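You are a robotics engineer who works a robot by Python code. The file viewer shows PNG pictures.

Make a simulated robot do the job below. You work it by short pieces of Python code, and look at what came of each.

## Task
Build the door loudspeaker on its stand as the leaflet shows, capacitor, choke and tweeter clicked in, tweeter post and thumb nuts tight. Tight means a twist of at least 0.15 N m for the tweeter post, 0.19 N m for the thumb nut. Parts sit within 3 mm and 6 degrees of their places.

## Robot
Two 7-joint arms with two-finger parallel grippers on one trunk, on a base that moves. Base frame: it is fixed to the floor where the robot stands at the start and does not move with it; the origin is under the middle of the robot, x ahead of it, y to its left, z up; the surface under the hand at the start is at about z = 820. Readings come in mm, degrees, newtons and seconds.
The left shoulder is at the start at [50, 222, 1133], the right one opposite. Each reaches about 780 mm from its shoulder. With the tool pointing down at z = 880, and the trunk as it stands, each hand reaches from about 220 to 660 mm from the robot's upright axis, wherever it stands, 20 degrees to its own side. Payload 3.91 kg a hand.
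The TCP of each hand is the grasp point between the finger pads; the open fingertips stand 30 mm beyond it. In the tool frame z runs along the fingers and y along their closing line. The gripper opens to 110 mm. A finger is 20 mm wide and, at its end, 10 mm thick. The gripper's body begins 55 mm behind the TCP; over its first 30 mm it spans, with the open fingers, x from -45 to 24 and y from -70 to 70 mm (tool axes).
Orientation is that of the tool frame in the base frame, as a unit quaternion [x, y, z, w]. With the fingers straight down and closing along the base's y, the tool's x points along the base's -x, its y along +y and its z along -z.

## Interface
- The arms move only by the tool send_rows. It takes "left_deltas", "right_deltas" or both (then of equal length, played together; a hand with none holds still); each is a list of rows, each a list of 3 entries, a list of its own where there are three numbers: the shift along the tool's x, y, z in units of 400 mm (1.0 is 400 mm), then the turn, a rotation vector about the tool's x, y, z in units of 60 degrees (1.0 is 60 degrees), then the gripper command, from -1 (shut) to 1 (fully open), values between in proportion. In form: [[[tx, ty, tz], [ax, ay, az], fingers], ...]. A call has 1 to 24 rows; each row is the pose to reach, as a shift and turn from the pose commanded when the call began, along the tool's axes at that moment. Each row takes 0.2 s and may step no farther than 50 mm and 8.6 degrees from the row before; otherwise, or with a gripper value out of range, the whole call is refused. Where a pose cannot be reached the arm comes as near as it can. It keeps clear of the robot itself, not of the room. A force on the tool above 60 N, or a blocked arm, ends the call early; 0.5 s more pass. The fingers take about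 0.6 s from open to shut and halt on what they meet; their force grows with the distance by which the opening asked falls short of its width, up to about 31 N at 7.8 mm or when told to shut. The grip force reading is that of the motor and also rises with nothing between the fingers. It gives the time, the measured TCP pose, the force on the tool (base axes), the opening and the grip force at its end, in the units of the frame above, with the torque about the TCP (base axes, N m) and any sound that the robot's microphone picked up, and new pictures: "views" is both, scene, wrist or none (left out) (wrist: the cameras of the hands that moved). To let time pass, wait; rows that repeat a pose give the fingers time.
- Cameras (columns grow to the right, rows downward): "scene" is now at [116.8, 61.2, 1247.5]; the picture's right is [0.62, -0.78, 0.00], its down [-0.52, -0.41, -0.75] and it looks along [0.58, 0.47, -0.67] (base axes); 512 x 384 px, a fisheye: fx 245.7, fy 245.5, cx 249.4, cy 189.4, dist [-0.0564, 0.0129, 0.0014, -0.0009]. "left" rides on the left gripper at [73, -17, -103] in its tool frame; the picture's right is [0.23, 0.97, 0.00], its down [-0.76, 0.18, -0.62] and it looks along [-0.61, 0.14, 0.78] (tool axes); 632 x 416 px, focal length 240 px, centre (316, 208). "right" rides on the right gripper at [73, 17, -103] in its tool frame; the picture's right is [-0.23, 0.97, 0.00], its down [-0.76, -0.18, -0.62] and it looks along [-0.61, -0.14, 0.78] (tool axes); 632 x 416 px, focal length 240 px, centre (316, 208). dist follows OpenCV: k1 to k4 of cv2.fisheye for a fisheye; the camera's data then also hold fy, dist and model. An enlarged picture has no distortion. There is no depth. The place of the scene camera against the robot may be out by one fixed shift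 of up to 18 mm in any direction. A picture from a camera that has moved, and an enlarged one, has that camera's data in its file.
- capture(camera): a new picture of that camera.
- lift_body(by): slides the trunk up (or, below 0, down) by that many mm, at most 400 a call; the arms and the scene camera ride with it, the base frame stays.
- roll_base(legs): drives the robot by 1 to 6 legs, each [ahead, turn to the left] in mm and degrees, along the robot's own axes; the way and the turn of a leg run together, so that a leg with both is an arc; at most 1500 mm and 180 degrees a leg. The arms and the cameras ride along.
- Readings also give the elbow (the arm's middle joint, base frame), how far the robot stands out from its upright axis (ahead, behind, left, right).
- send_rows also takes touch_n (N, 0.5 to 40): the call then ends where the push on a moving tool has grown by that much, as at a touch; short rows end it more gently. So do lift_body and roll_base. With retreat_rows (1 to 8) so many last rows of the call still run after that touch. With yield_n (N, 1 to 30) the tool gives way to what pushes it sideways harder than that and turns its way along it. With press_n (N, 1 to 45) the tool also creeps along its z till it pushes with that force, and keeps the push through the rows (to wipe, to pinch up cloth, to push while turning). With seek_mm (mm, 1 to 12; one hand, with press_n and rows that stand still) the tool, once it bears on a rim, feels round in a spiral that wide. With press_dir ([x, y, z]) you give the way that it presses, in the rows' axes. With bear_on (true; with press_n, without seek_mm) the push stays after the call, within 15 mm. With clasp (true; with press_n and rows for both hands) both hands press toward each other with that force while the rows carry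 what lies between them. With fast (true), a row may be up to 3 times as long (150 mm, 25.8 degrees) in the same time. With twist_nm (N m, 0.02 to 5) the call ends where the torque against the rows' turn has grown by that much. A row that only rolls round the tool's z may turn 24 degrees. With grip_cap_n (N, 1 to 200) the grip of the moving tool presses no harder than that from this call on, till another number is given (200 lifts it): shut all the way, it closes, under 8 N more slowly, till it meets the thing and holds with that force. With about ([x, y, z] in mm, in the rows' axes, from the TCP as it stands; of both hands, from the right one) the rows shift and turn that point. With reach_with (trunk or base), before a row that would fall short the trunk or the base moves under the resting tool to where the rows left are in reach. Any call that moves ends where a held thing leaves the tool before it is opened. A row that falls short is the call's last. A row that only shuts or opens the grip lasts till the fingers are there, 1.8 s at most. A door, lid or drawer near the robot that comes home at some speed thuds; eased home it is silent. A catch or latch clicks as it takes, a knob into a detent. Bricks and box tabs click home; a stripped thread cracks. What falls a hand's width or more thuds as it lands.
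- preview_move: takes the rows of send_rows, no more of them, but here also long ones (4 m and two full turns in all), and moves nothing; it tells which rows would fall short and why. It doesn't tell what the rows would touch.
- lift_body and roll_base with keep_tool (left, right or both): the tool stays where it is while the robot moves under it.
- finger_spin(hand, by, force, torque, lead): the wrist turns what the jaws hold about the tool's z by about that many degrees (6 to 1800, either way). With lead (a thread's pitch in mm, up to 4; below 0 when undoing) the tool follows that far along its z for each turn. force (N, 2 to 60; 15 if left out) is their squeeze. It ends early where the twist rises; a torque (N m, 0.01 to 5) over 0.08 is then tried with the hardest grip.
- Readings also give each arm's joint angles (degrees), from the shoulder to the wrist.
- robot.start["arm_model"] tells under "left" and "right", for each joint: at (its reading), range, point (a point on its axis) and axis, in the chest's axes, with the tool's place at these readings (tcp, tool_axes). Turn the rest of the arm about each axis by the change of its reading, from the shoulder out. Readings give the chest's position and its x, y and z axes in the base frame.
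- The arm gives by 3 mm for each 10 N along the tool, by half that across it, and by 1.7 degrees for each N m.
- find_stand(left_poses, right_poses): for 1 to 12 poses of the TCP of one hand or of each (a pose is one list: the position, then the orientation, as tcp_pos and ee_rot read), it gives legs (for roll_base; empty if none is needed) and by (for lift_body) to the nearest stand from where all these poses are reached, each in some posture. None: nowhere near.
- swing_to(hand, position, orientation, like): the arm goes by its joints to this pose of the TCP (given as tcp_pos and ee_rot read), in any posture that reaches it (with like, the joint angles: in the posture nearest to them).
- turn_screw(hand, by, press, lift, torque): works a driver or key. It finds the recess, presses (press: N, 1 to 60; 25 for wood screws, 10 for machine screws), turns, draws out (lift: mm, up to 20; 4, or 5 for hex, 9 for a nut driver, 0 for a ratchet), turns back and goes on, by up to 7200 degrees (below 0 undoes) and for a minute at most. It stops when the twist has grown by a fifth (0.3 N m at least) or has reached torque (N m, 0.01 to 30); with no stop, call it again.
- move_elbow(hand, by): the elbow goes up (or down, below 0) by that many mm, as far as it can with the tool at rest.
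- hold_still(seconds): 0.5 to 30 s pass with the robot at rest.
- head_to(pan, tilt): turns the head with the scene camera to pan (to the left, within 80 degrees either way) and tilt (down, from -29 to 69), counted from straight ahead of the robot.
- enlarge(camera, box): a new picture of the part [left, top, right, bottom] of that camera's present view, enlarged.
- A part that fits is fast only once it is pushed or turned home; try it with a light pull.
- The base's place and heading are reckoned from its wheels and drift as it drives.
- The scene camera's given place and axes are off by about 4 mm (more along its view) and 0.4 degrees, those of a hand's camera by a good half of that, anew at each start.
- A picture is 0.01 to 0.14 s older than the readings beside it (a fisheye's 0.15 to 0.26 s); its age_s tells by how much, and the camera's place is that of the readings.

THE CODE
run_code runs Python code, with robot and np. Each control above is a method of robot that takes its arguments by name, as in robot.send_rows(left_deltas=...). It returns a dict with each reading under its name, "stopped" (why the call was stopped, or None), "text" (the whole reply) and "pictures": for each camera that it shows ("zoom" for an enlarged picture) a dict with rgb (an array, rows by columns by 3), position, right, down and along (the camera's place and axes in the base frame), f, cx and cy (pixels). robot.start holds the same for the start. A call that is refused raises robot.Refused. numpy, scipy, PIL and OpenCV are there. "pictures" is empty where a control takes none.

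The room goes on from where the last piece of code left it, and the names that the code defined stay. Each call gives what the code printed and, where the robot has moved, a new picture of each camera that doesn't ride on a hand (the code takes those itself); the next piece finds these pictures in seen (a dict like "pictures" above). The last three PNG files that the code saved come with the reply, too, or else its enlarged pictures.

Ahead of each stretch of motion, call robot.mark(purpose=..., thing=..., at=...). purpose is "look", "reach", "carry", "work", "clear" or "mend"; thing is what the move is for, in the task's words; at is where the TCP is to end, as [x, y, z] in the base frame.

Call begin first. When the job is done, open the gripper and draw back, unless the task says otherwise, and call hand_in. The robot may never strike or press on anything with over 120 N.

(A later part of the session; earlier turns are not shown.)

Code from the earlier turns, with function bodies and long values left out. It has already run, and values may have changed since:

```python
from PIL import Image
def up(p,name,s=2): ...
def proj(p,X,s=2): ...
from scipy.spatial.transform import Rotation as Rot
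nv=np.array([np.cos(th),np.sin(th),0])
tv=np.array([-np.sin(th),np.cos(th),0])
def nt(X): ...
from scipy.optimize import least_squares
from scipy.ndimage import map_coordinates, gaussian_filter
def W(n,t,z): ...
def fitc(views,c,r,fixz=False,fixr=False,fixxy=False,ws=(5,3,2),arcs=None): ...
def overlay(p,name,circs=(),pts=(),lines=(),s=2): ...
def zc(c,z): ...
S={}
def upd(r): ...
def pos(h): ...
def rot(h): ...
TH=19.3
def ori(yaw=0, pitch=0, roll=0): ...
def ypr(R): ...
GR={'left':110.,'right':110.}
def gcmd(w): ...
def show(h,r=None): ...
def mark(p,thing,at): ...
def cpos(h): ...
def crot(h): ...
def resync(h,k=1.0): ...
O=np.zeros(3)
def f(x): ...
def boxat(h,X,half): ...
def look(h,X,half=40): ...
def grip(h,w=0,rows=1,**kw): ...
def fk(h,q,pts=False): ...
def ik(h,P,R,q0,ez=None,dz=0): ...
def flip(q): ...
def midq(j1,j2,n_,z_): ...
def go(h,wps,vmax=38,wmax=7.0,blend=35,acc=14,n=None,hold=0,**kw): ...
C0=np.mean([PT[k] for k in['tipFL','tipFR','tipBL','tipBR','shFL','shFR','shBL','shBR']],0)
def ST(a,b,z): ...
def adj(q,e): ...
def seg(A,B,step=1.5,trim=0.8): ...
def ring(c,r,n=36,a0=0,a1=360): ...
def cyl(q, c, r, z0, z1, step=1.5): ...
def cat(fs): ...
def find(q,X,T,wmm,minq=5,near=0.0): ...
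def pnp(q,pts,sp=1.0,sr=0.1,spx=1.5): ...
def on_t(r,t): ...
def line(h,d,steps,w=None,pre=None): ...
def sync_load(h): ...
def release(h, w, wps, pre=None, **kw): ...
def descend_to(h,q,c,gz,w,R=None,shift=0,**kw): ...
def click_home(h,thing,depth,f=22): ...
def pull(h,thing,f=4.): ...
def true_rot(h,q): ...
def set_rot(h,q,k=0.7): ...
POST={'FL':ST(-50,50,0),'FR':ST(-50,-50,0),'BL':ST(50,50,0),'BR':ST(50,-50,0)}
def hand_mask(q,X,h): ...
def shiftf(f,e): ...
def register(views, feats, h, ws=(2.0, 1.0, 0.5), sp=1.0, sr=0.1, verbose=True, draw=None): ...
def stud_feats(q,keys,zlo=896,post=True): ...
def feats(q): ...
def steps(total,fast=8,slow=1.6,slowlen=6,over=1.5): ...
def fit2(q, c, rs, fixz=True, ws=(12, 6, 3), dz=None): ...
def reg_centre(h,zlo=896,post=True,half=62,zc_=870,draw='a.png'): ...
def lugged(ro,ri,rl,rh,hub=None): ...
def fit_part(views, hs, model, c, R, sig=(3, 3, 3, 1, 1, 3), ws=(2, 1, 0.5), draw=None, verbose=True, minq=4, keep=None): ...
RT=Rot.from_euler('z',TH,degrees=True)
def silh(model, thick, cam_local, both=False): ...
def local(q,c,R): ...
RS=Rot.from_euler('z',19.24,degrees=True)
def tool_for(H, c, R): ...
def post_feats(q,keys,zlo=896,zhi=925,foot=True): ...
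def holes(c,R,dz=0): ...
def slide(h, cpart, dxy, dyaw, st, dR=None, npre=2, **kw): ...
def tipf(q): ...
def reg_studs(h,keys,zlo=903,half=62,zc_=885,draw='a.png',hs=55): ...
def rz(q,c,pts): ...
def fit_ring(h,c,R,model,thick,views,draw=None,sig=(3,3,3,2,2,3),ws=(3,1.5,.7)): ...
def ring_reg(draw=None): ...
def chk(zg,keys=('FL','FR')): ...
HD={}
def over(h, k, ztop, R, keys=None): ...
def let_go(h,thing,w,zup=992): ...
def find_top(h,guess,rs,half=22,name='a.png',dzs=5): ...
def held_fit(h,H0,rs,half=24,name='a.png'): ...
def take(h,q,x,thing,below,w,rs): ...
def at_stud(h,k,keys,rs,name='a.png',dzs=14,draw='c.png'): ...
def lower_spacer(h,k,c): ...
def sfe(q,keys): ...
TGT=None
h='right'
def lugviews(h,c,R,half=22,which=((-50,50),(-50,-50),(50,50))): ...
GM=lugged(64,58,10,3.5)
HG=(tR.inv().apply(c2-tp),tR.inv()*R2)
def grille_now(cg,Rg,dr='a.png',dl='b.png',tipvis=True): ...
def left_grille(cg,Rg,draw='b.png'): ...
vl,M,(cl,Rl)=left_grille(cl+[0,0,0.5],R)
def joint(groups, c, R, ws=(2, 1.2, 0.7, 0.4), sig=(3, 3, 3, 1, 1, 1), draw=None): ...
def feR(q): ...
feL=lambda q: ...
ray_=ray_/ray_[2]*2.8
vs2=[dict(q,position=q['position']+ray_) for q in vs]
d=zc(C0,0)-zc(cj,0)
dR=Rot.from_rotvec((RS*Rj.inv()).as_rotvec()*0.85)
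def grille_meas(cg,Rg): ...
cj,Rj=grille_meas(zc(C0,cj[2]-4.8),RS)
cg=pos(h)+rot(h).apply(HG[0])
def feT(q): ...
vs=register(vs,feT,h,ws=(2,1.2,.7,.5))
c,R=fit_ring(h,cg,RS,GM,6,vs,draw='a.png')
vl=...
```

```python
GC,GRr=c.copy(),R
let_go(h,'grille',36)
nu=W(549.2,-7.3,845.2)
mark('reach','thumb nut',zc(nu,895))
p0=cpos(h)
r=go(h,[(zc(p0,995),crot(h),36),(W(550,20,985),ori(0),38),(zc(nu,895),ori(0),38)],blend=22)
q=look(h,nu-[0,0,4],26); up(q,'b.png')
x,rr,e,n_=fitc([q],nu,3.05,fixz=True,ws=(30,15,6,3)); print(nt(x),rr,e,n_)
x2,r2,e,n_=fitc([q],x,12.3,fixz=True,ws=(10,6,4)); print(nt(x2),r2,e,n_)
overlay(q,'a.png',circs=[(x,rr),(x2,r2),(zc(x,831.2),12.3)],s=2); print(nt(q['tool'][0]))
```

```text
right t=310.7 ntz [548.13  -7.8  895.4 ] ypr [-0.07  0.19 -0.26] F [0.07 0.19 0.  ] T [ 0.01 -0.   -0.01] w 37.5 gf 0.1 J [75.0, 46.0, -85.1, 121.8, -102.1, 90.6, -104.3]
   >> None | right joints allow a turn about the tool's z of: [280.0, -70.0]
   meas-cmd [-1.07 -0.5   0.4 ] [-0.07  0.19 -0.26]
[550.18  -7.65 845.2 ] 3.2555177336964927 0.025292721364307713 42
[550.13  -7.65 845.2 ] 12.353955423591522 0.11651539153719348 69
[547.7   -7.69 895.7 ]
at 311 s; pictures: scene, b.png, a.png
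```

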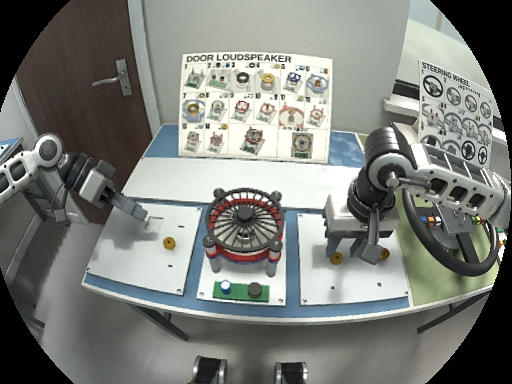

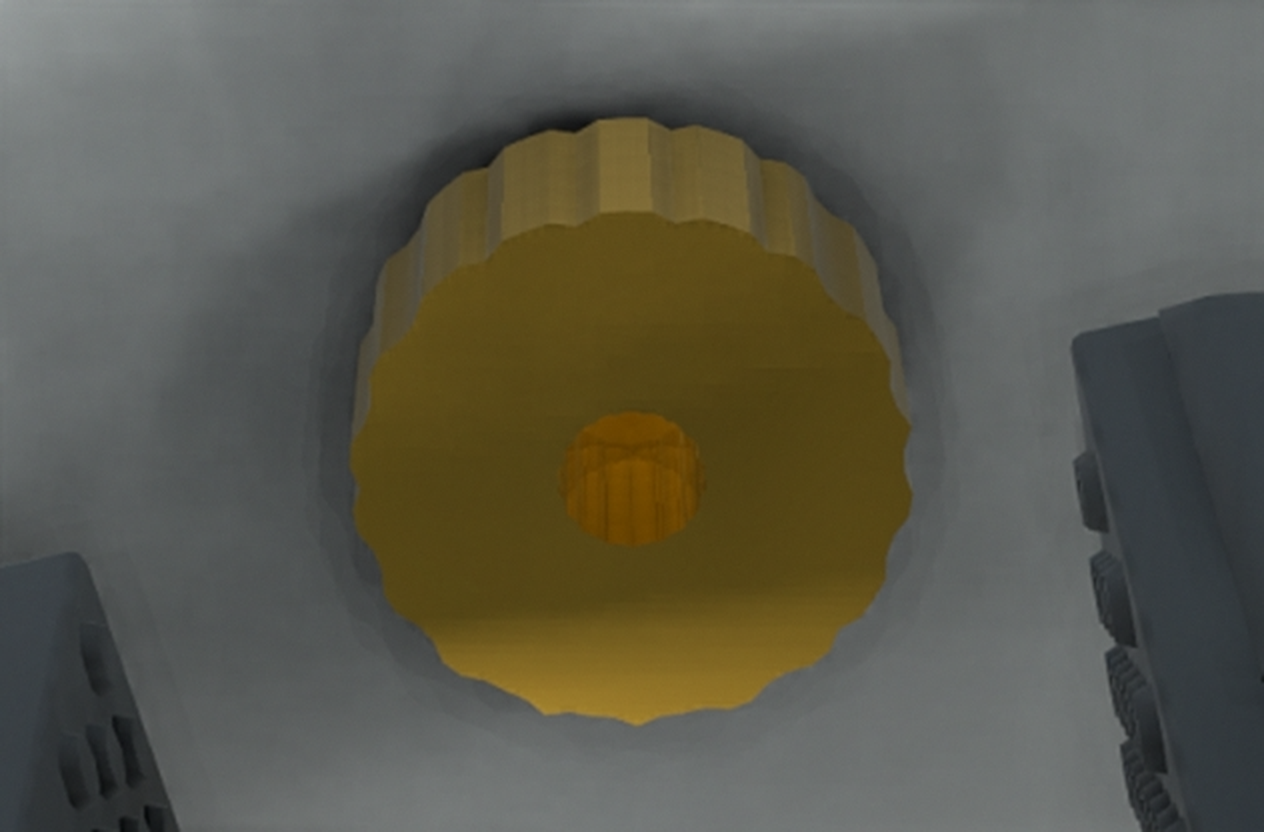

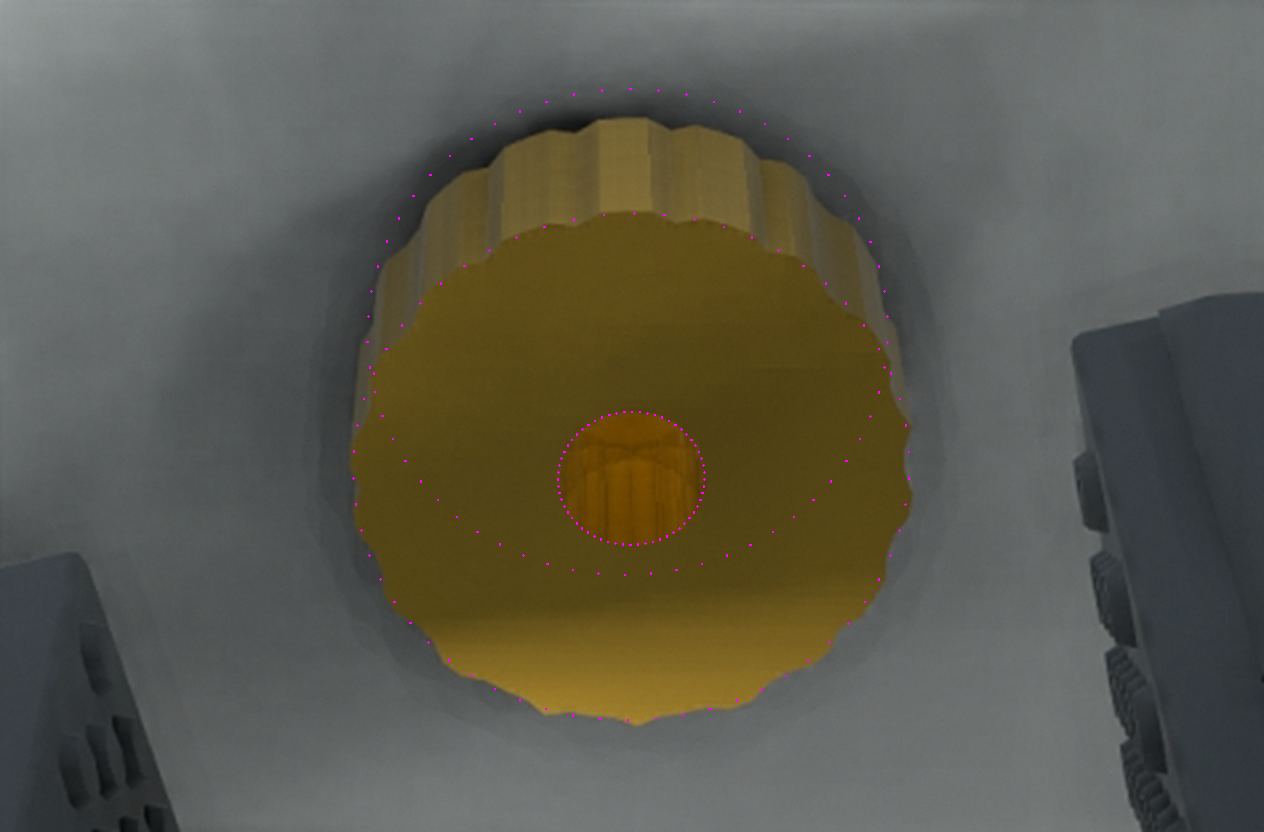

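```python
NUR=[3.25,12.35]
take(h,q,x,'thumb nut',19.5,36,NUR)
assert 22<S['right_grip_width']<26
tgt=over(h,'BR',958,ori(0)); mark('carry','thumb nut',tgt)
p0=cpos(h)
r=go(h,[(zc(p0,925),ori(0),0),(W(590,55,997),ori(0),0),(zc(tgt,995),ori(0),0),(tgt,ori(0),0)],blend=20)
c=pos(h)+rot(h).apply(HD[h])
vs=[look(h,zc(POST['BR'],940),35),look(h,zc(POST['BL'],936),30),look(h,zc(C0,940),50),look('left',zc(POST['BR'],945),24)]
Image.fromarray(np.vstack([np.hstack([vs[0]['rgb'],vs[1]['rgb']]),np.hstack([vs[2]['rgb'],vs[3]['rgb']])]).astype('uint8')).save('b.png')
```

```text
right t=312.5 ntz [550.37  -7.74 863.9 ] ypr [-0.07  0.19 -0.26] F [-0.77 -0.68  0.2 ] T [ 0.    0.04 -0.02] w 23.8 gf 30.8 J [71.8, 45.4, -87.3, 119.6, -106.4, 87.5, -105.3]
   >> None | right joints allow a turn about the tool's z of: [290.0, -70.0]
   meas-cmd [ 0.19 -0.1  -0.8 ] [-0.07  0.19 -0.26]
held in tool [ 0.56 -0.03 19.02] 0.046 195
right t=314.8 ntz [619.95 117.71 975.  ] ypr [-0.07  0.19 -0.26] F [ 0.23  0.66 -0.1 ] T [ 0.02  0.03 -0.05] w 23.8 gf 31.1 J [87.2, 17.9, -81.6, 93.7, -92.5, 97.8, -104.1]
   >> None | right joints allow a turn about the tool's z of: [280.0, -60.0]
   meas-cmd [-0.16 -0.46 -2.02] [-0.07  0.19 -0.26]
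at 315 s; pictures: scene, a.png, b.png
```

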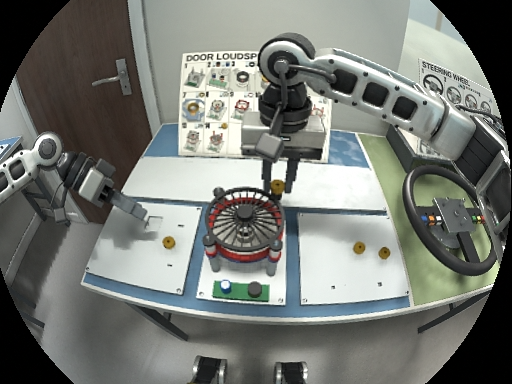

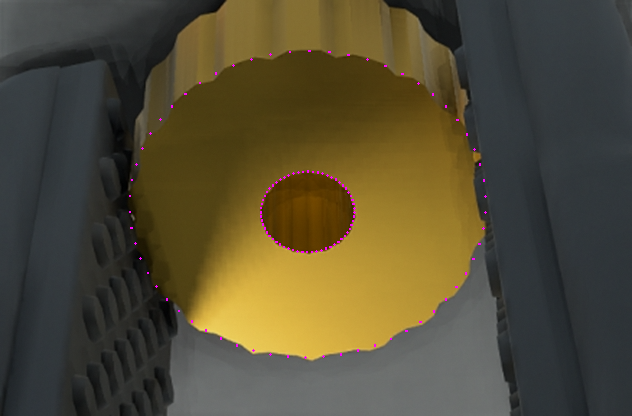

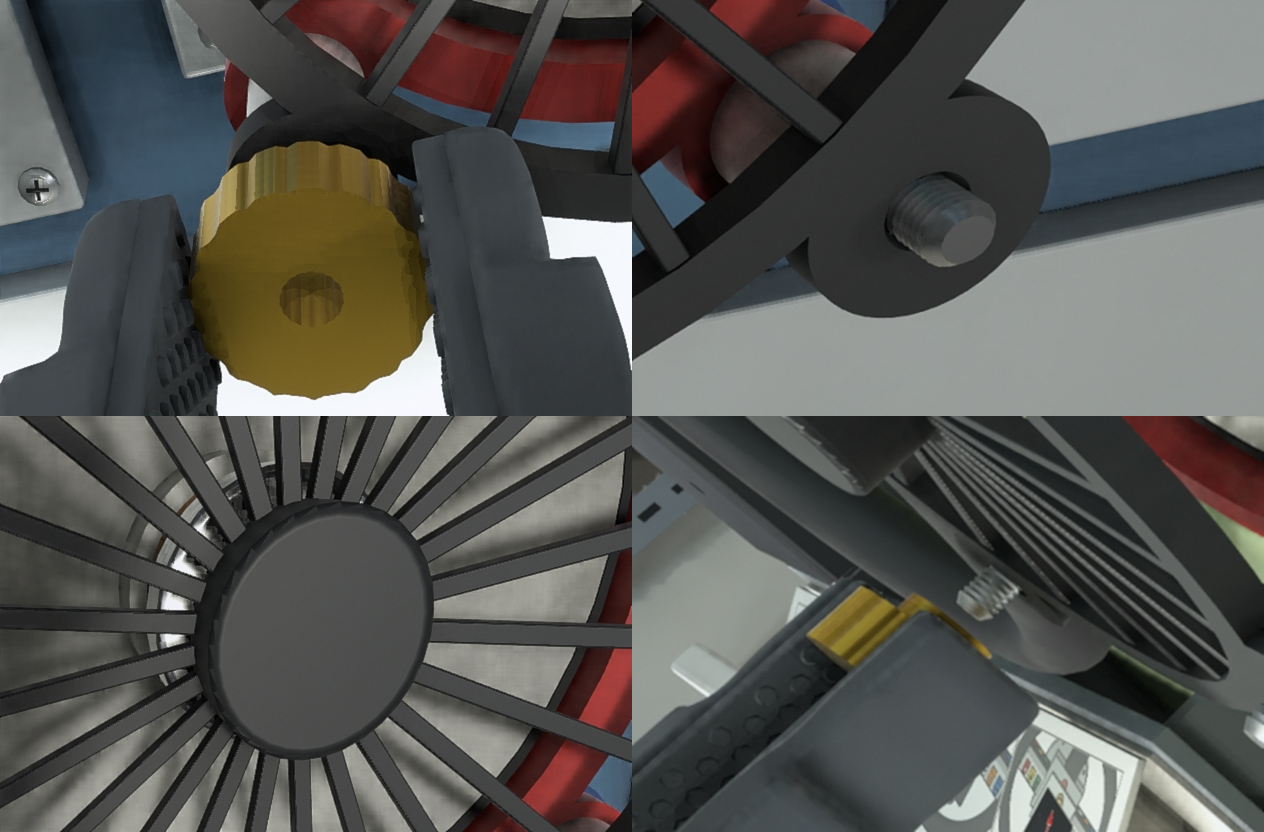

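```python
NUTS=set()
def gfe(q,tips):
    F={}
    m=silh(GM,6,local(q,GC,GRr),False)
    skip={'BL':0,'FL':1,'FR':2,'BR':3}
    hid=[skip[k] for k in NUTS|{TGT} if k]
    for k,(X,T) in m.items():
        if k[0]=='h' or (k[0]=='l' and int(k[1]) in hid): continue
        F[k]=(GC+GRr.apply(X),GRr.apply(T))
    for k in tips: F[k+'tip']=ring(zc(POST[k],939.5),2.1,24)
    return F
def nut_at(h,k,tips,H=None,draw='c.png',name='b.png'):
    H=HD[h] if H is None else H
    c=pos(h)+rot(h).apply(H); mid=(POST[k]+C0)/2
    vs=[look(h,zc(POST[j],936),30) for j in tips]+[look(h,zc(mid,932),75),look(h,c-[0,0,8],34)]
    vs=register(vs,lambda q:gfe(q,tips),h,ws=(2.5,1.5,1.0,0.5),draw=draw,sp=1.5); q=vs[-1]
    c=q['tool'][0]+q['tool'][1].apply(H); xh,e,n_=fit2(q,c,NUR,fixz=False,ws=(8,5,4))
    print('top vs stud',nt(c)-nt(zc(POST[k],0)),'refit',nt(xh)-nt(zc(POST[k],0)),round(e,3),n_,'| tool',nt(q['tool'][0])-nt(zc(POST[k],0)))
    if name: overlay(q,name,circs=[(xh,r_) for r_ in NUR],s=1)
    return q,c,xh
def side_view(k,c,name='a.png',keys=('FL','BL')):
    vl=[look('left',zc(POST[j],936),22) for j in keys]+[look('left',zc(POST[k],943),20)]
    def fe(q):
        F={}
        for j in keys:
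            a,b=cyl(q,POST[j],2.9,934,937.5,0.5); F[j+'a']=a; F[j+'b']=b; F[j+'tip']=ring(zc(POST[j],939.5),2.1,20)
        for k_,(X,T) in M.items():
            if k_[0]!='h': F[k_]=(GC+GRr.apply(X),GRr.apply(T))
        return F
    vl=register(vl,fe,'left',ws=(2,1.2,.7,.5),sp=1.5,verbose=False)
    overlay(vl[-1],name,circs=[(c,12.35),(c-[0,0,10],12.35),(c-[0,0,14],8),(zc(POST[k],939.5),2.1)],s=2)
    return vl[-1]
TGT='BR'
q,c,xh=nut_at(h,'BR',['BL'])
ql=side_view('BR',c)
```

```text
reg right [-0.47  0.83 -1.65] [-0.02 -0.    0.02] {'0l0': (21, 0.05), '0o3': (3, 0.02), '0in': (5, 0.02), '0BLtip': (23, 0.02), '1l0': (2, -0.16), '1o2': (18, 0.01), '1o3': (17, -0.13), '1in': (30, 0.0), '2in': (4, 0.02)}
top vs stud [ -0.23   0.02 956.74] refit [ -0.33   0.09 956.95] 0.072 214 | tool [  0.22   0.17 975.76]
at 315 s; pictures: c.png, b.png, a.png
```

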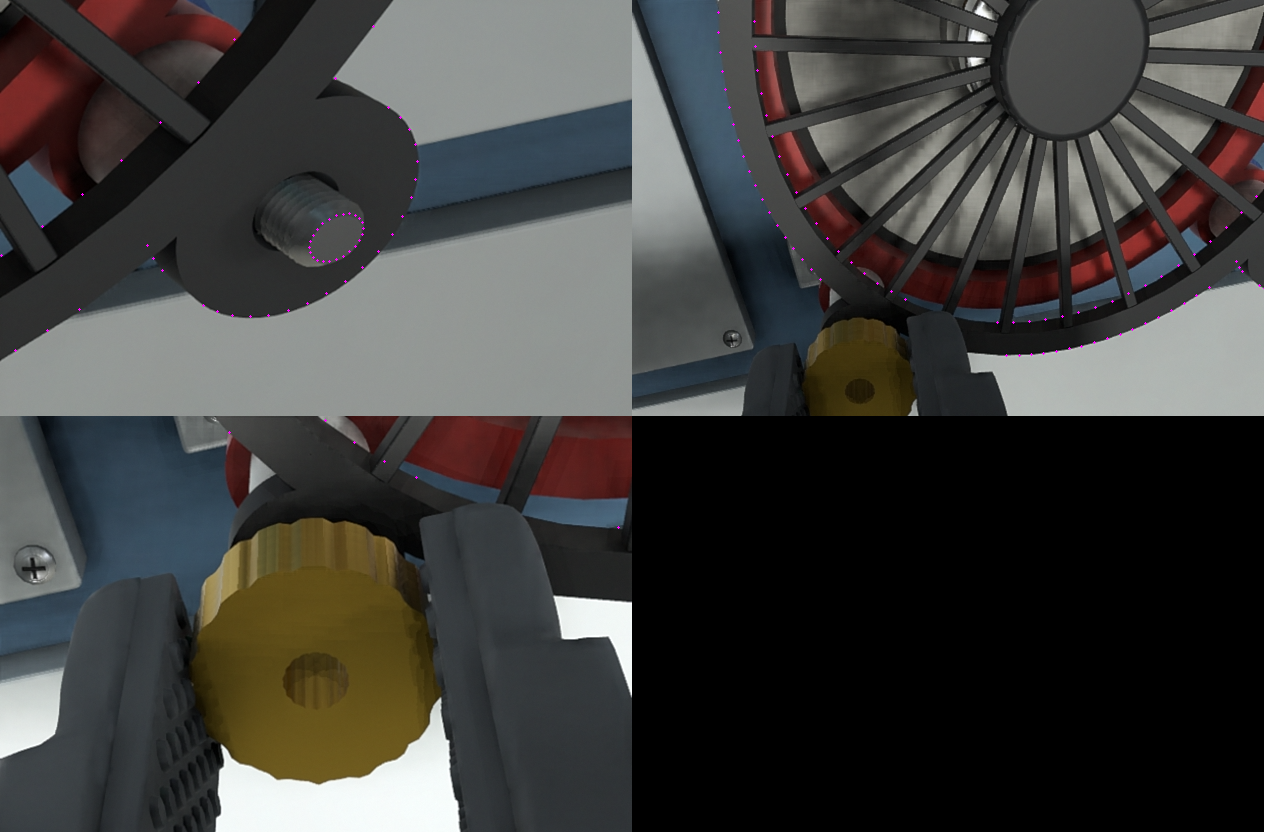

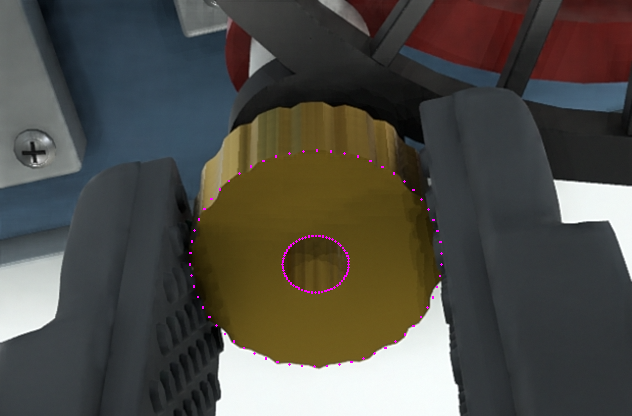

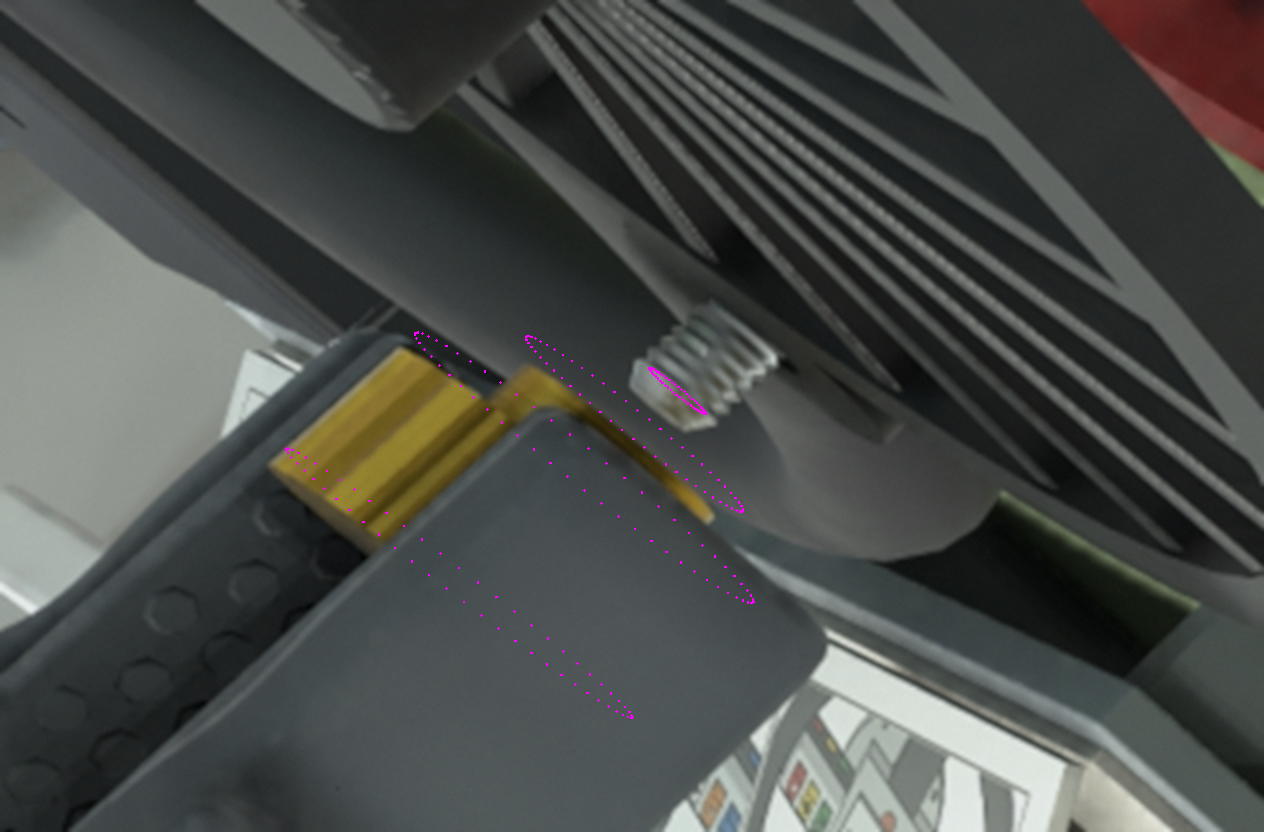

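```python
def seat_nut(h,k,c,gain=0.8):
    d=(zc(POST[k],0)-zc(c,0))*gain; tot=c[2]-951
    mark('carry','thumb nut',cpos(h)+d-[0,0,tot])
    st=list(np.arange(0.8,tot+2.1,1.0))
    return slide(h,crot(h).apply(HD[h]),d,0,st,touch_n=3)
r=seat_nut(h,'BR',(c+xh)/2)
q,c,xh=nut_at(h,'BR',['BL'],draw=None)
ql=look('left',zc(POST['BR'],943),20); up(ql,'a.png')
```

```text
right t=316.6 ntz [619.53 119.24 970.7 ] ypr [-0.07  0.32 -0.17] F [0.16 0.16 1.5 ] T [0.   0.   0.01] w 23.8 gf 31.2 J [86.5, 18.0, -82.0, 93.9, -93.1, 97.2, -104.2]
   >> None | right joints allow a turn about the tool's z of: [280.0, -60.0]
   meas-cmd [-0.8   1.11  1.48] [-0.07  0.32 -0.17]
reg right [ 0.01 -0.18 -0.78] [-0.02 -0.01  0.  ] {'0l0': (22, 0.05), '0o3': (3, -0.0), '0in': (5, 0.03), '0BLtip': (20, 0.03), '1l0': (2, -0.13), '1o2': (18, -0.02), '1o3': (17, -0.12), '1in': (26, 0.03), '2o2': (2, 0.06), '2in': (3, 0.09)}
top vs stud [  0.22  -0.13 949.94] refit [  0.09  -0.06 950.  ] 0.08 185 | tool [  0.7   -0.04 968.96]
at 317 s; pictures: scene, b.png, a.png
```

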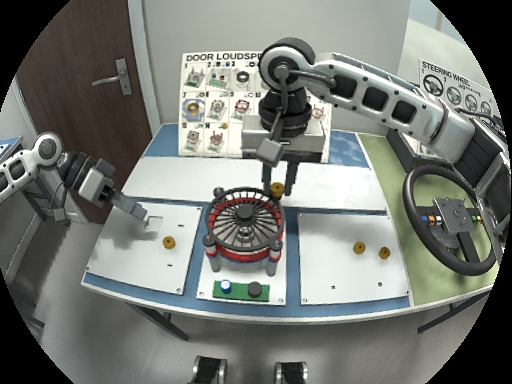

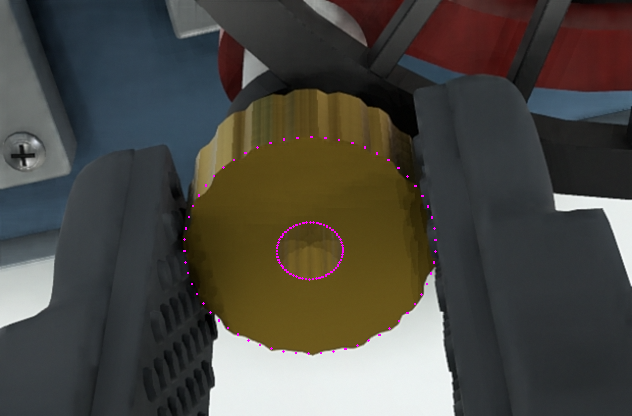

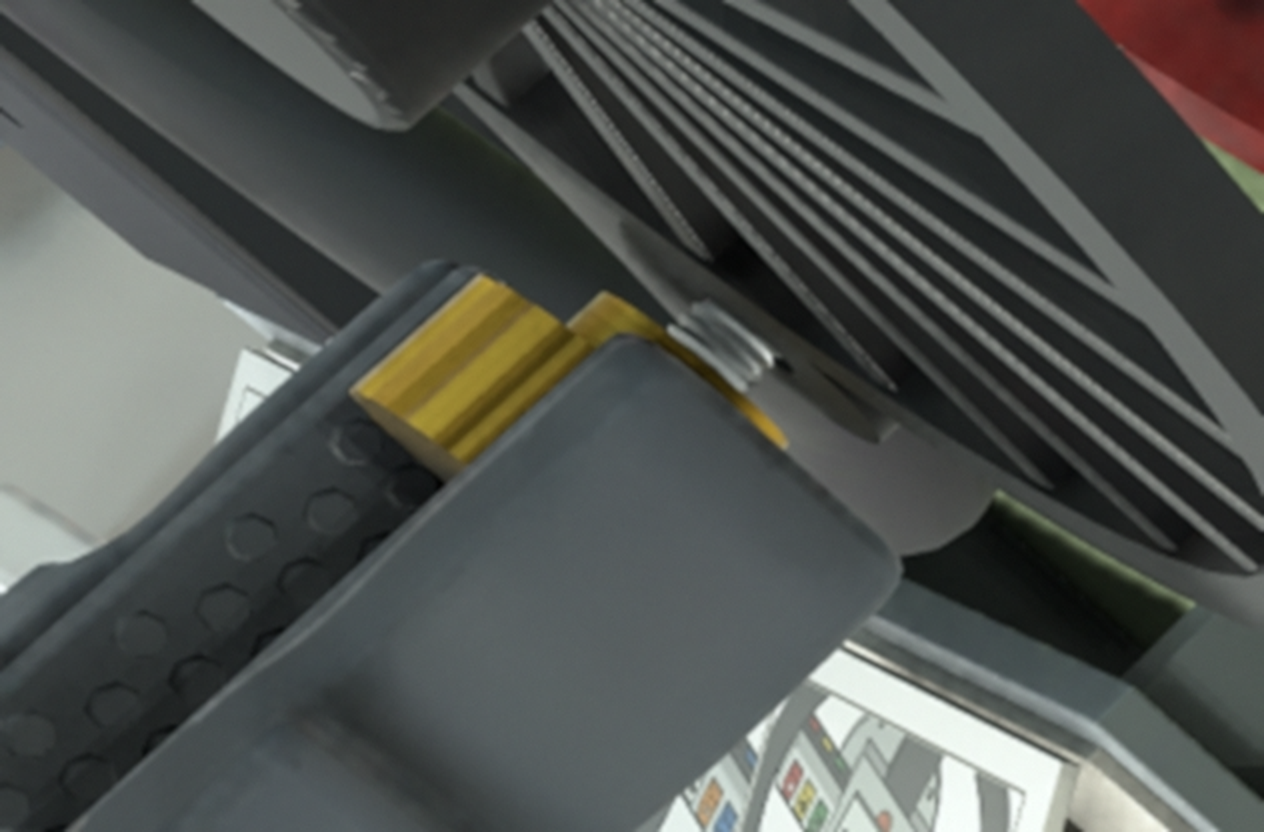

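```python
def angs(total,vmax=24):
    n=int(np.ceil((total+10)/vmax))+1
    v=np.ones(n); v[0]=0.5; v[-1]=0.5; v=v*total/v.sum()
    while v.max()>vmax-0.01:
        n+=1; v=np.ones(n); v[0]=0.5; v[-1]=0.5; v=v*total/v.sum()
    return np.cumsum(v)
def j7(h): return S[h+'_joint angles'][6]
def first_turn(h,k,jend=160):
    mark('work','thumb nut',zc(POST[k],967))
    a=jend-j7(h)
    rows=[[[0,0,0],[0,0,float(x_)/60],-1] for x_ in angs(a)]
    r=upd(robot.send_rows(**{h+'_deltas':rows},views='none',press_n=4,twist_nm=0.15,about=[float(v) for v in HD[h]]))
    show(h,r); resync(h); return r
r=first_turn(h,'BR')
p=robot.capture(camera='right')['pictures']['right']; up(p,'b.png')
ql=look('left',zc(POST['BR'],943),20); up(ql,'a.png')
```

```text
right t=319.8 ntz [619.58 118.48 969.4 ] ypr [95.77  0.35  0.09] F [0.03 1.9  2.7 ] T [-0.02  0.08  0.  ] w 23.8 gf 30.9 J [81.4, 17.2, -75.8, 93.9, -97.5, 101.9, 159.6]
   >> None | right joints allow a turn about the tool's z of: [10.0, -330.0]
at 320 s; pictures: scene, b.png, a.png
```

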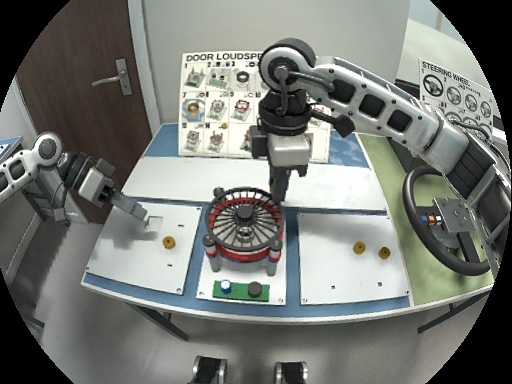

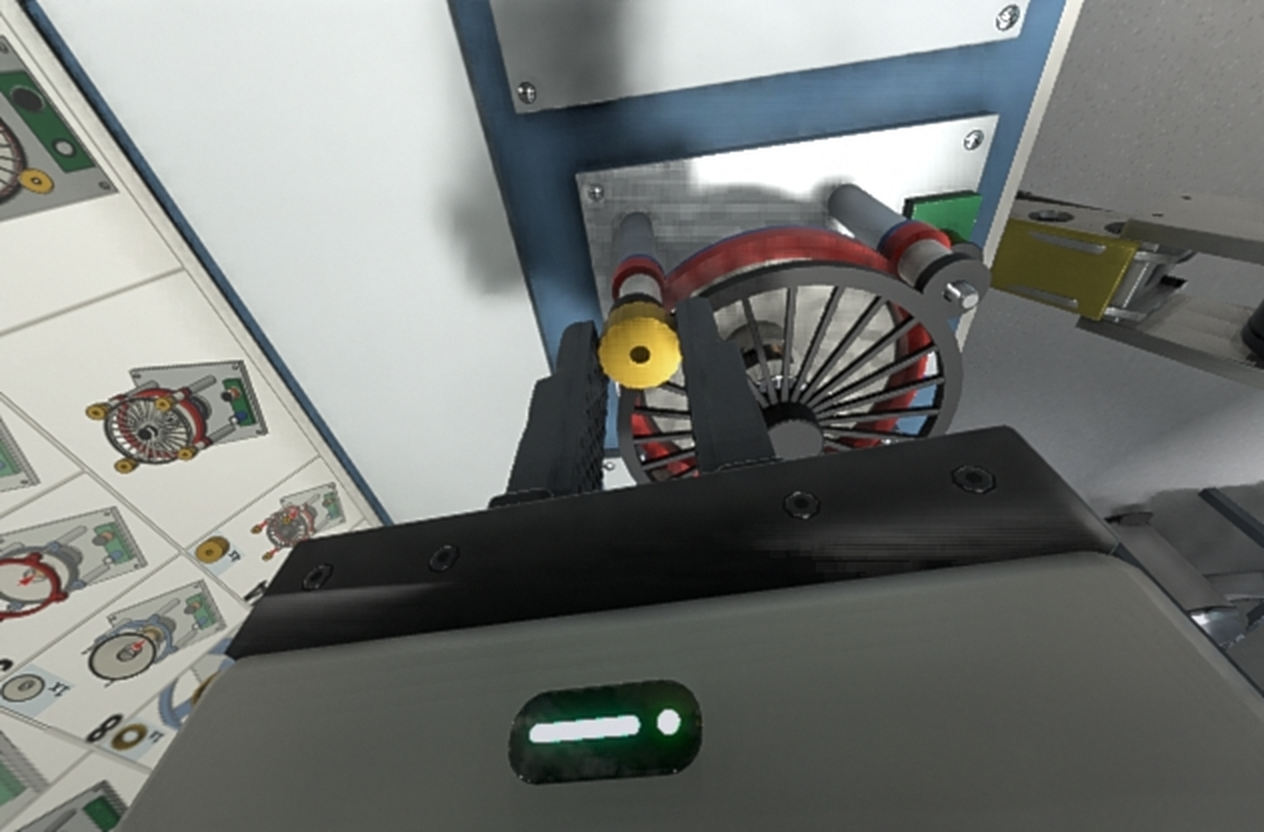

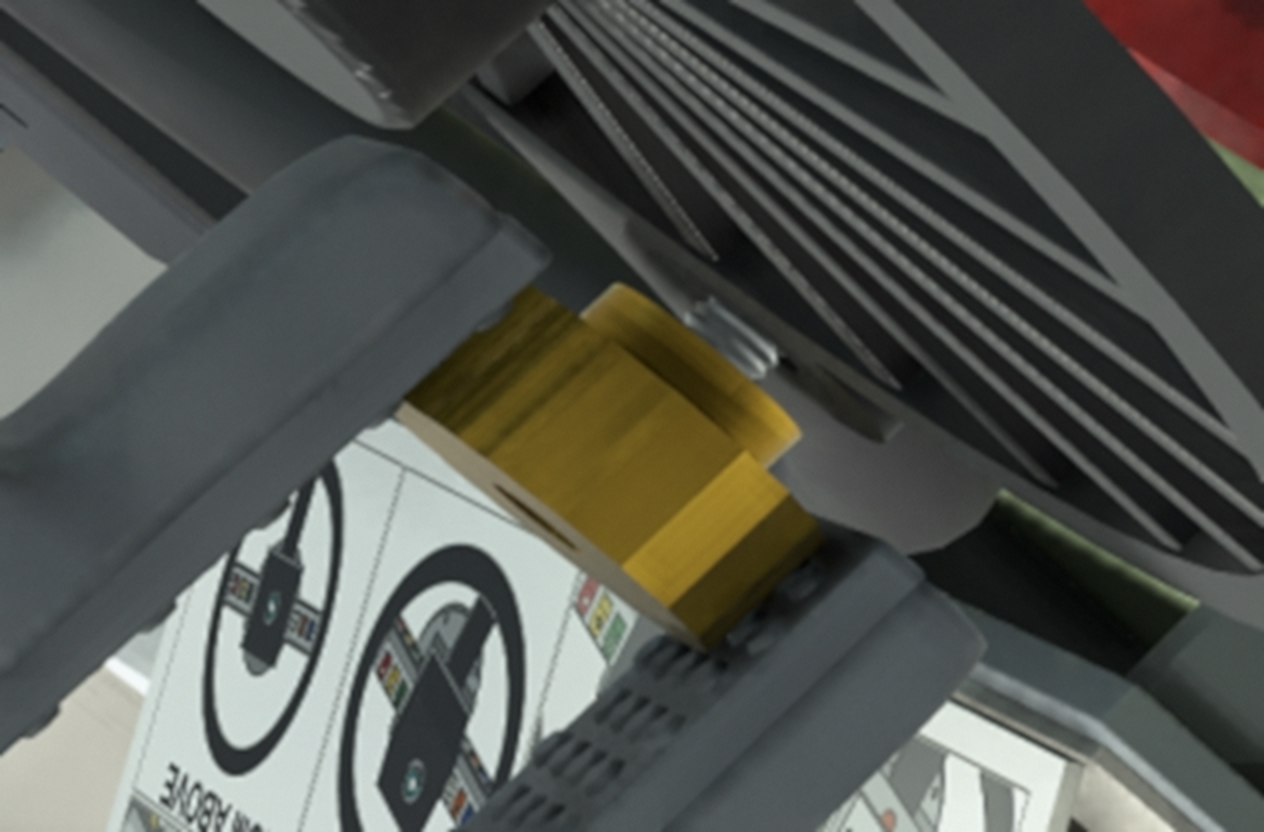

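```python
def nut_gap_left(k,z0,name='a.png'):
    vl=[look('left',zc(POST[j],932),22) for j in ('FL','BL')]+[look('left',zc(POST[k],940),20)]
    def fe(q): return {k_:(GC+GRr.apply(X),GRr.apply(T)) for k_,(X,T) in M.items() if k_[0]!='h'}
    best=None
    vl=register(vl,fe,'left',ws=(2.5,1.5,.7,.5),sp=2,verbose=True)
    q=vl[-1]; az=np.degrees(np.arctan2(*(q['position']-POST[k])[1::-1]))
    mod={'top':ring(O,12.35,30,az-TH-70,az-TH+70),'cb':ring([0,0,-14],7,24,az-TH-80,az-TH+80),'kb':ring([0,0,-10],12.35,30,az-TH-80,az-TH+80)}
    c,_=fit_part([q],['left'],mod,zc(POST[k],z0),RT,sig=(.2,.2,2,.01,.01,.01),ws=(1.2,.7,.4),draw=name,minq=3)
    return c
c=nut_gap_left('BR',949.1)
q,c,xh=nut_at(h,'BR',['FR'],draw=None)
```

```text
reg left [-0.65  0.71 -1.93] [-0.07  0.13 -0.  ] {'0l1': (24, 0.05), '0b1': (24, 0.02), '0s11': (8, 0.0), '0ob': (2, -0.01), '0in': (17, -0.12), '1l0': (24, 0.0), '1b0': (24, -0.03), '1s0-1': (8, -0.13), '1o': (10, -0.0), '1ob': (7, -0.06), '1in': (18, -0.02), '2o': (14, -0.02), '2ob': (9, -0.07), '2in': (23, 0.0)}
part [619.58 118.15 949.24] yaw,pitch,roll [ 0. -0.  0.] {'0top': (28, -0.0), '0cb': (24, 0.02), '0kb': (25, -0.01)}
reg right [-0.07 -0.41 -1.25] [-0.   -0.01  0.05] {'0o1': (2, -0.14), '0o2': (4, -0.01), '0l2': (24, -0.04), '0in': (7, -0.08), '0FRtip': (24, -0.03), '1o2': (20, 0.0), '1l2': (4, 0.0), '1o3': (7, -0.01), '1in': (38, 0.03), '2o2': (2, -0.04), '2o3': (2, 0.06), '2in': (3, -0.07)}
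top vs stud [ -0.18  -0.25 949.12] refit [ -0.18  -0.13 948.83] 0.058 235 | tool [ -0.3    0.25 968.14]
at 320 s; pictures: a.png, b.png
```

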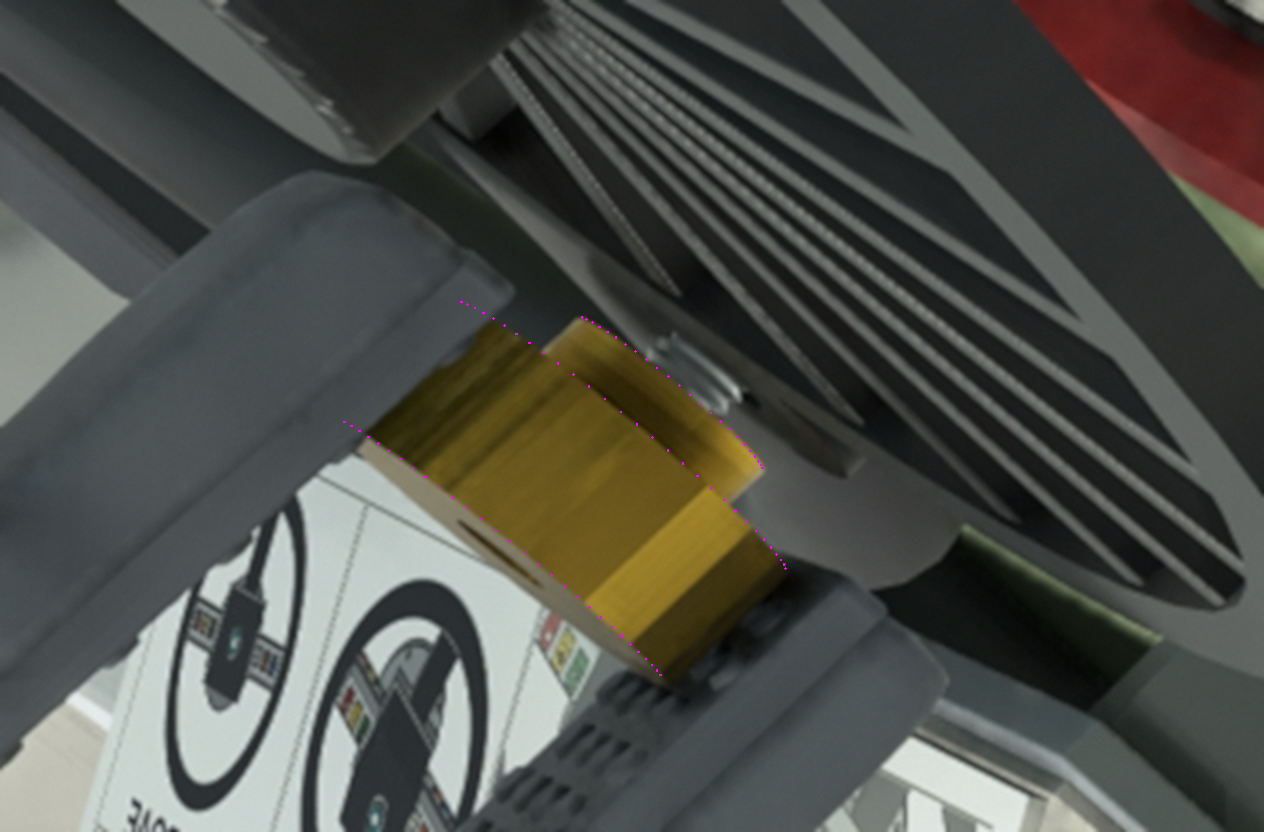

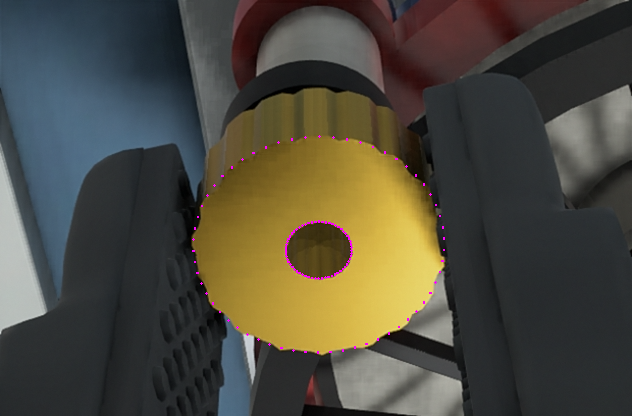

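```python
def back_stroke(h,a,shift=(0,0,0),w=32,close=True):
    sh=[float(v) for v in rot(h).inv().apply(np.array(shift,float))/400]; g=gcmd(w)
    rows=[[[0,0,0],[0,0,0],g]]
    A=angs(a)
    rows+=[[sh,[0,0,-float(min(A[0],8))/60],g]]+[[sh,[0,0,-float(x_)/60],g] for x_ in A[1:] ] if A[1]-8<=24 else [[sh,[0,0,-8/60],g]]+[[sh,[0,0,-float(x_)/60],g] for x_ in 8+angs(a-8)[0:]]
    if close: rows+=[[sh,[0,0,-a/60],-1]]
    r=upd(robot.send_rows(**{h+'_deltas':rows},views='none')); resync(h); GR[h]=0 if close else w
    if r['stopped']: show(h,r)
    return r
def fwd_stroke(h,a,tw=0.12):
    rows=[[[0,0,0],[0,0,float(x_)/60],-1] for x_ in angs(a)]
    r=upd(robot.send_rows(**{h+'_deltas':rows},views='none',twist_nm=tw)); resync(h); show(h,r); return r
mark('work','thumb nut',zc(POST['BR'],966))
back_stroke(h,320,W(0.3,0,0)-W(0,0,0)); show(h)
r=fwd_stroke(h,320)
if not r['stopped']:
    back_stroke(h,320,[0,0,-0.9]); show(h)
    r=fwd_stroke(h,320)
c=nut_gap_left('BR',947.4)
```

```text
right t=324.3 ntz [620.46 118.28 967.4 ] ypr [55.58 -0.28 -0.36] F [-1.68 -0.26  0.2 ] T [-0.02 -0.02  0.02] w 23.5 gf 31.1 J [87.4, 18.0, -83.5, 93.8, -92.3, 96.2, -159.7]
right t=328.3 ntz [620.32 117.58 966.9 ] ypr [95.86 -0.1  -0.06] F [-0.88  0.2   0.2 ] T [-0.   -0.01 -0.05] w 23.5 gf 30.8 J [82.3, 17.3, -77.3, 93.8, -96.7, 100.9, 159.7]
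   >> None | right joints allow a turn about the tool's z of: [10.0, -330.0]
right t=333.4 ntz [620.09 118.72 968.  ] ypr [55.75  0.09 -0.07] F [-0.49  1.34  1.6 ] T [-0.03  0.07  0.04] w 23.5 gf 31.2 J [87.6, 18.3, -83.6, 94.0, -92.1, 95.6, -159.8]
right t=336.8 ntz [619.58 118.48 967.6 ] ypr [95.45 -0.    0.  ] F [-0.46 -1.01  1.6 ] T [-0.01  0.03 -0.01] w 23.5 gf 31.4 J [80.8, 17.1, -76.1, 93.8, -98.1, 101.7, 159.7]
   >> None | right joints allow a turn about the tool's z of: [10.0, -330.0]
reg left [-0.62  0.69 -2.09] [-0.07  0.13 -0.  ] {'0l1': (24, 0.05), '0b1': (24, 0.02), '0s11': (8, -0.01), '0ob': (2, -0.02), '0in': (17, -0.12), '1l0': (24, 0.0), '1b0': (23, -0.02), '1s0-1': (8, -0.15), '1o': (10, -0.0), '1ob': (7, -0.06), '1in': (18, -0.02), '2o': (14, -0.04), '2ob': (9, -0.08), '2in': (23, -0.02)}
part [619.57 118.15 947.47] yaw,pitch,roll [ 0. -0.  0.] {'0top': (28, 0.0), '0cb': (24, 0.02), '0kb': (25, -0.01)}
at 337 s; pictures: scene, a.png
```

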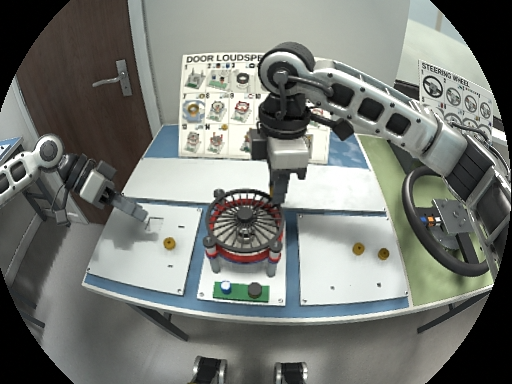

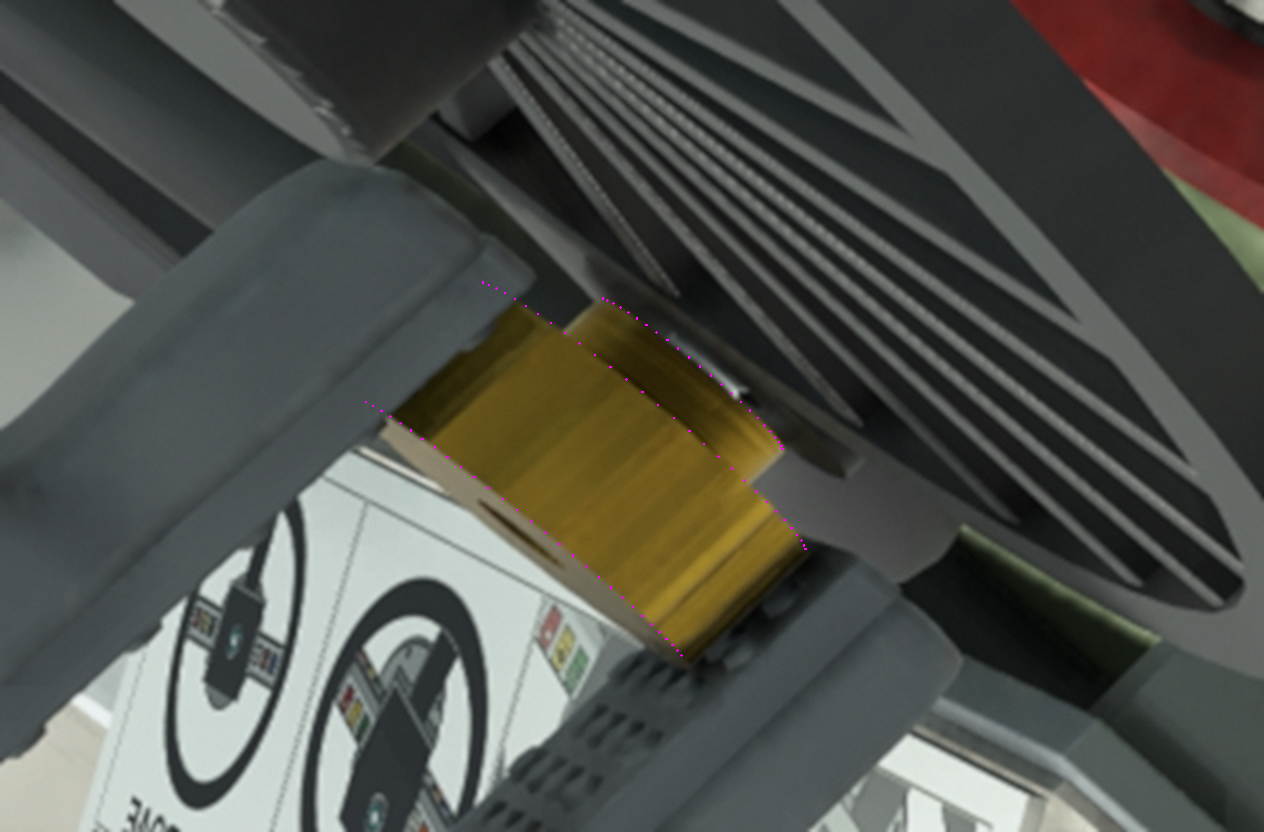

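```python
back_stroke(h,290,[0,0,-0.7])
r=fwd_stroke(h,290)
c=nut_gap_left('BR',946.7)
if not r['stopped']: back_stroke(h,290,[0,0,-0.4],close=False); show(h)
r=upd(robot.finger_spin(hand=h,by=360,force=15,torque=0.28,lead=1)); show(h,r); resync(h); GR[h]=S[h+'_grip_width']
c=nut_gap_left('BR',946.4,name='b.png')
```

```text
right t=344.3 ntz [620.03 119.17 964.8 ] ypr [95.77  0.19  0.12] F [-3.02  1.06 -0.9 ] T [-0.   -0.01  0.04] w 23.8 gf 30.9 J [81.3, 17.4, -77.1, 93.8, -97.5, 100.6, 159.4]
   >> None | right joints allow a turn about the tool's z of: [10.0, -330.0]
reg left [-0.61  0.76 -1.98] [-0.07  0.13  0.  ] {'0l1': (24, 0.05), '0b1': (24, 0.02), '0s11': (8, -0.01), '0ob': (2, -0.01), '0in': (17, -0.12), '1l0': (24, 0.0), '1b0': (24, -0.03), '1s0-1': (8, -0.17), '1o': (10, -0.0), '1ob': (7, -0.06), '1in': (18, -0.01), '2o': (14, -0.04), '2ob': (9, -0.09), '2in': (23, -0.02)}
part [619.6  118.15 946.66] yaw,pitch,roll [-0. -0. -0.] {'0top': (27, 0.0), '0cb': (24, -0.01), '0kb': (26, -0.0)}
right t=348.1 ntz [619.89 118.16 965.7 ] ypr [25.88 -0.06  0.15] F [-0.75  0.9   0.7 ] T [ 0.04  0.02 -0.01] w 31.6 gf 0.0 J [86.9, 18.3, -83.9, 93.8, -92.5, 95.1, -130.3]
right t=375.6 ntz [620.24 118.25 963.8 ] ypr [-154.38    0.15    0.06] F [-0.44 -0.06 -0.5 ] T [ 0.    0.   -0.02] w 38.4 gf 0.0 J [84.4, 17.9, -81.1, 93.7, -94.8, 97.6, 50.1]
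   >> None | fingers rolled: 360.0 / strokes: 4
reg left [ 1.46 -0.85  0.39] [ 0.   -0.01  0.01] {'0l1': (7, -0.03), '0b1': (2, -0.03), '0s11': (2, -0.05), '0ob': (2, 0.28), '0in': (8, 0.1), '1l0': (18, 0.27), '1o': (7, -0.19), '1ob': (4, 0.0), '1in': (9, -0.0), '2o': (9, -0.1), '2in': (13, 0.01)}
part [619.54 118.13 945.94] yaw,pitch,roll [-0.  0. -0.] {'0cb': (19, -0.03), '0kb': (5, 0.3)}
at 376 s; pictures: scene, a.png, b.png
```

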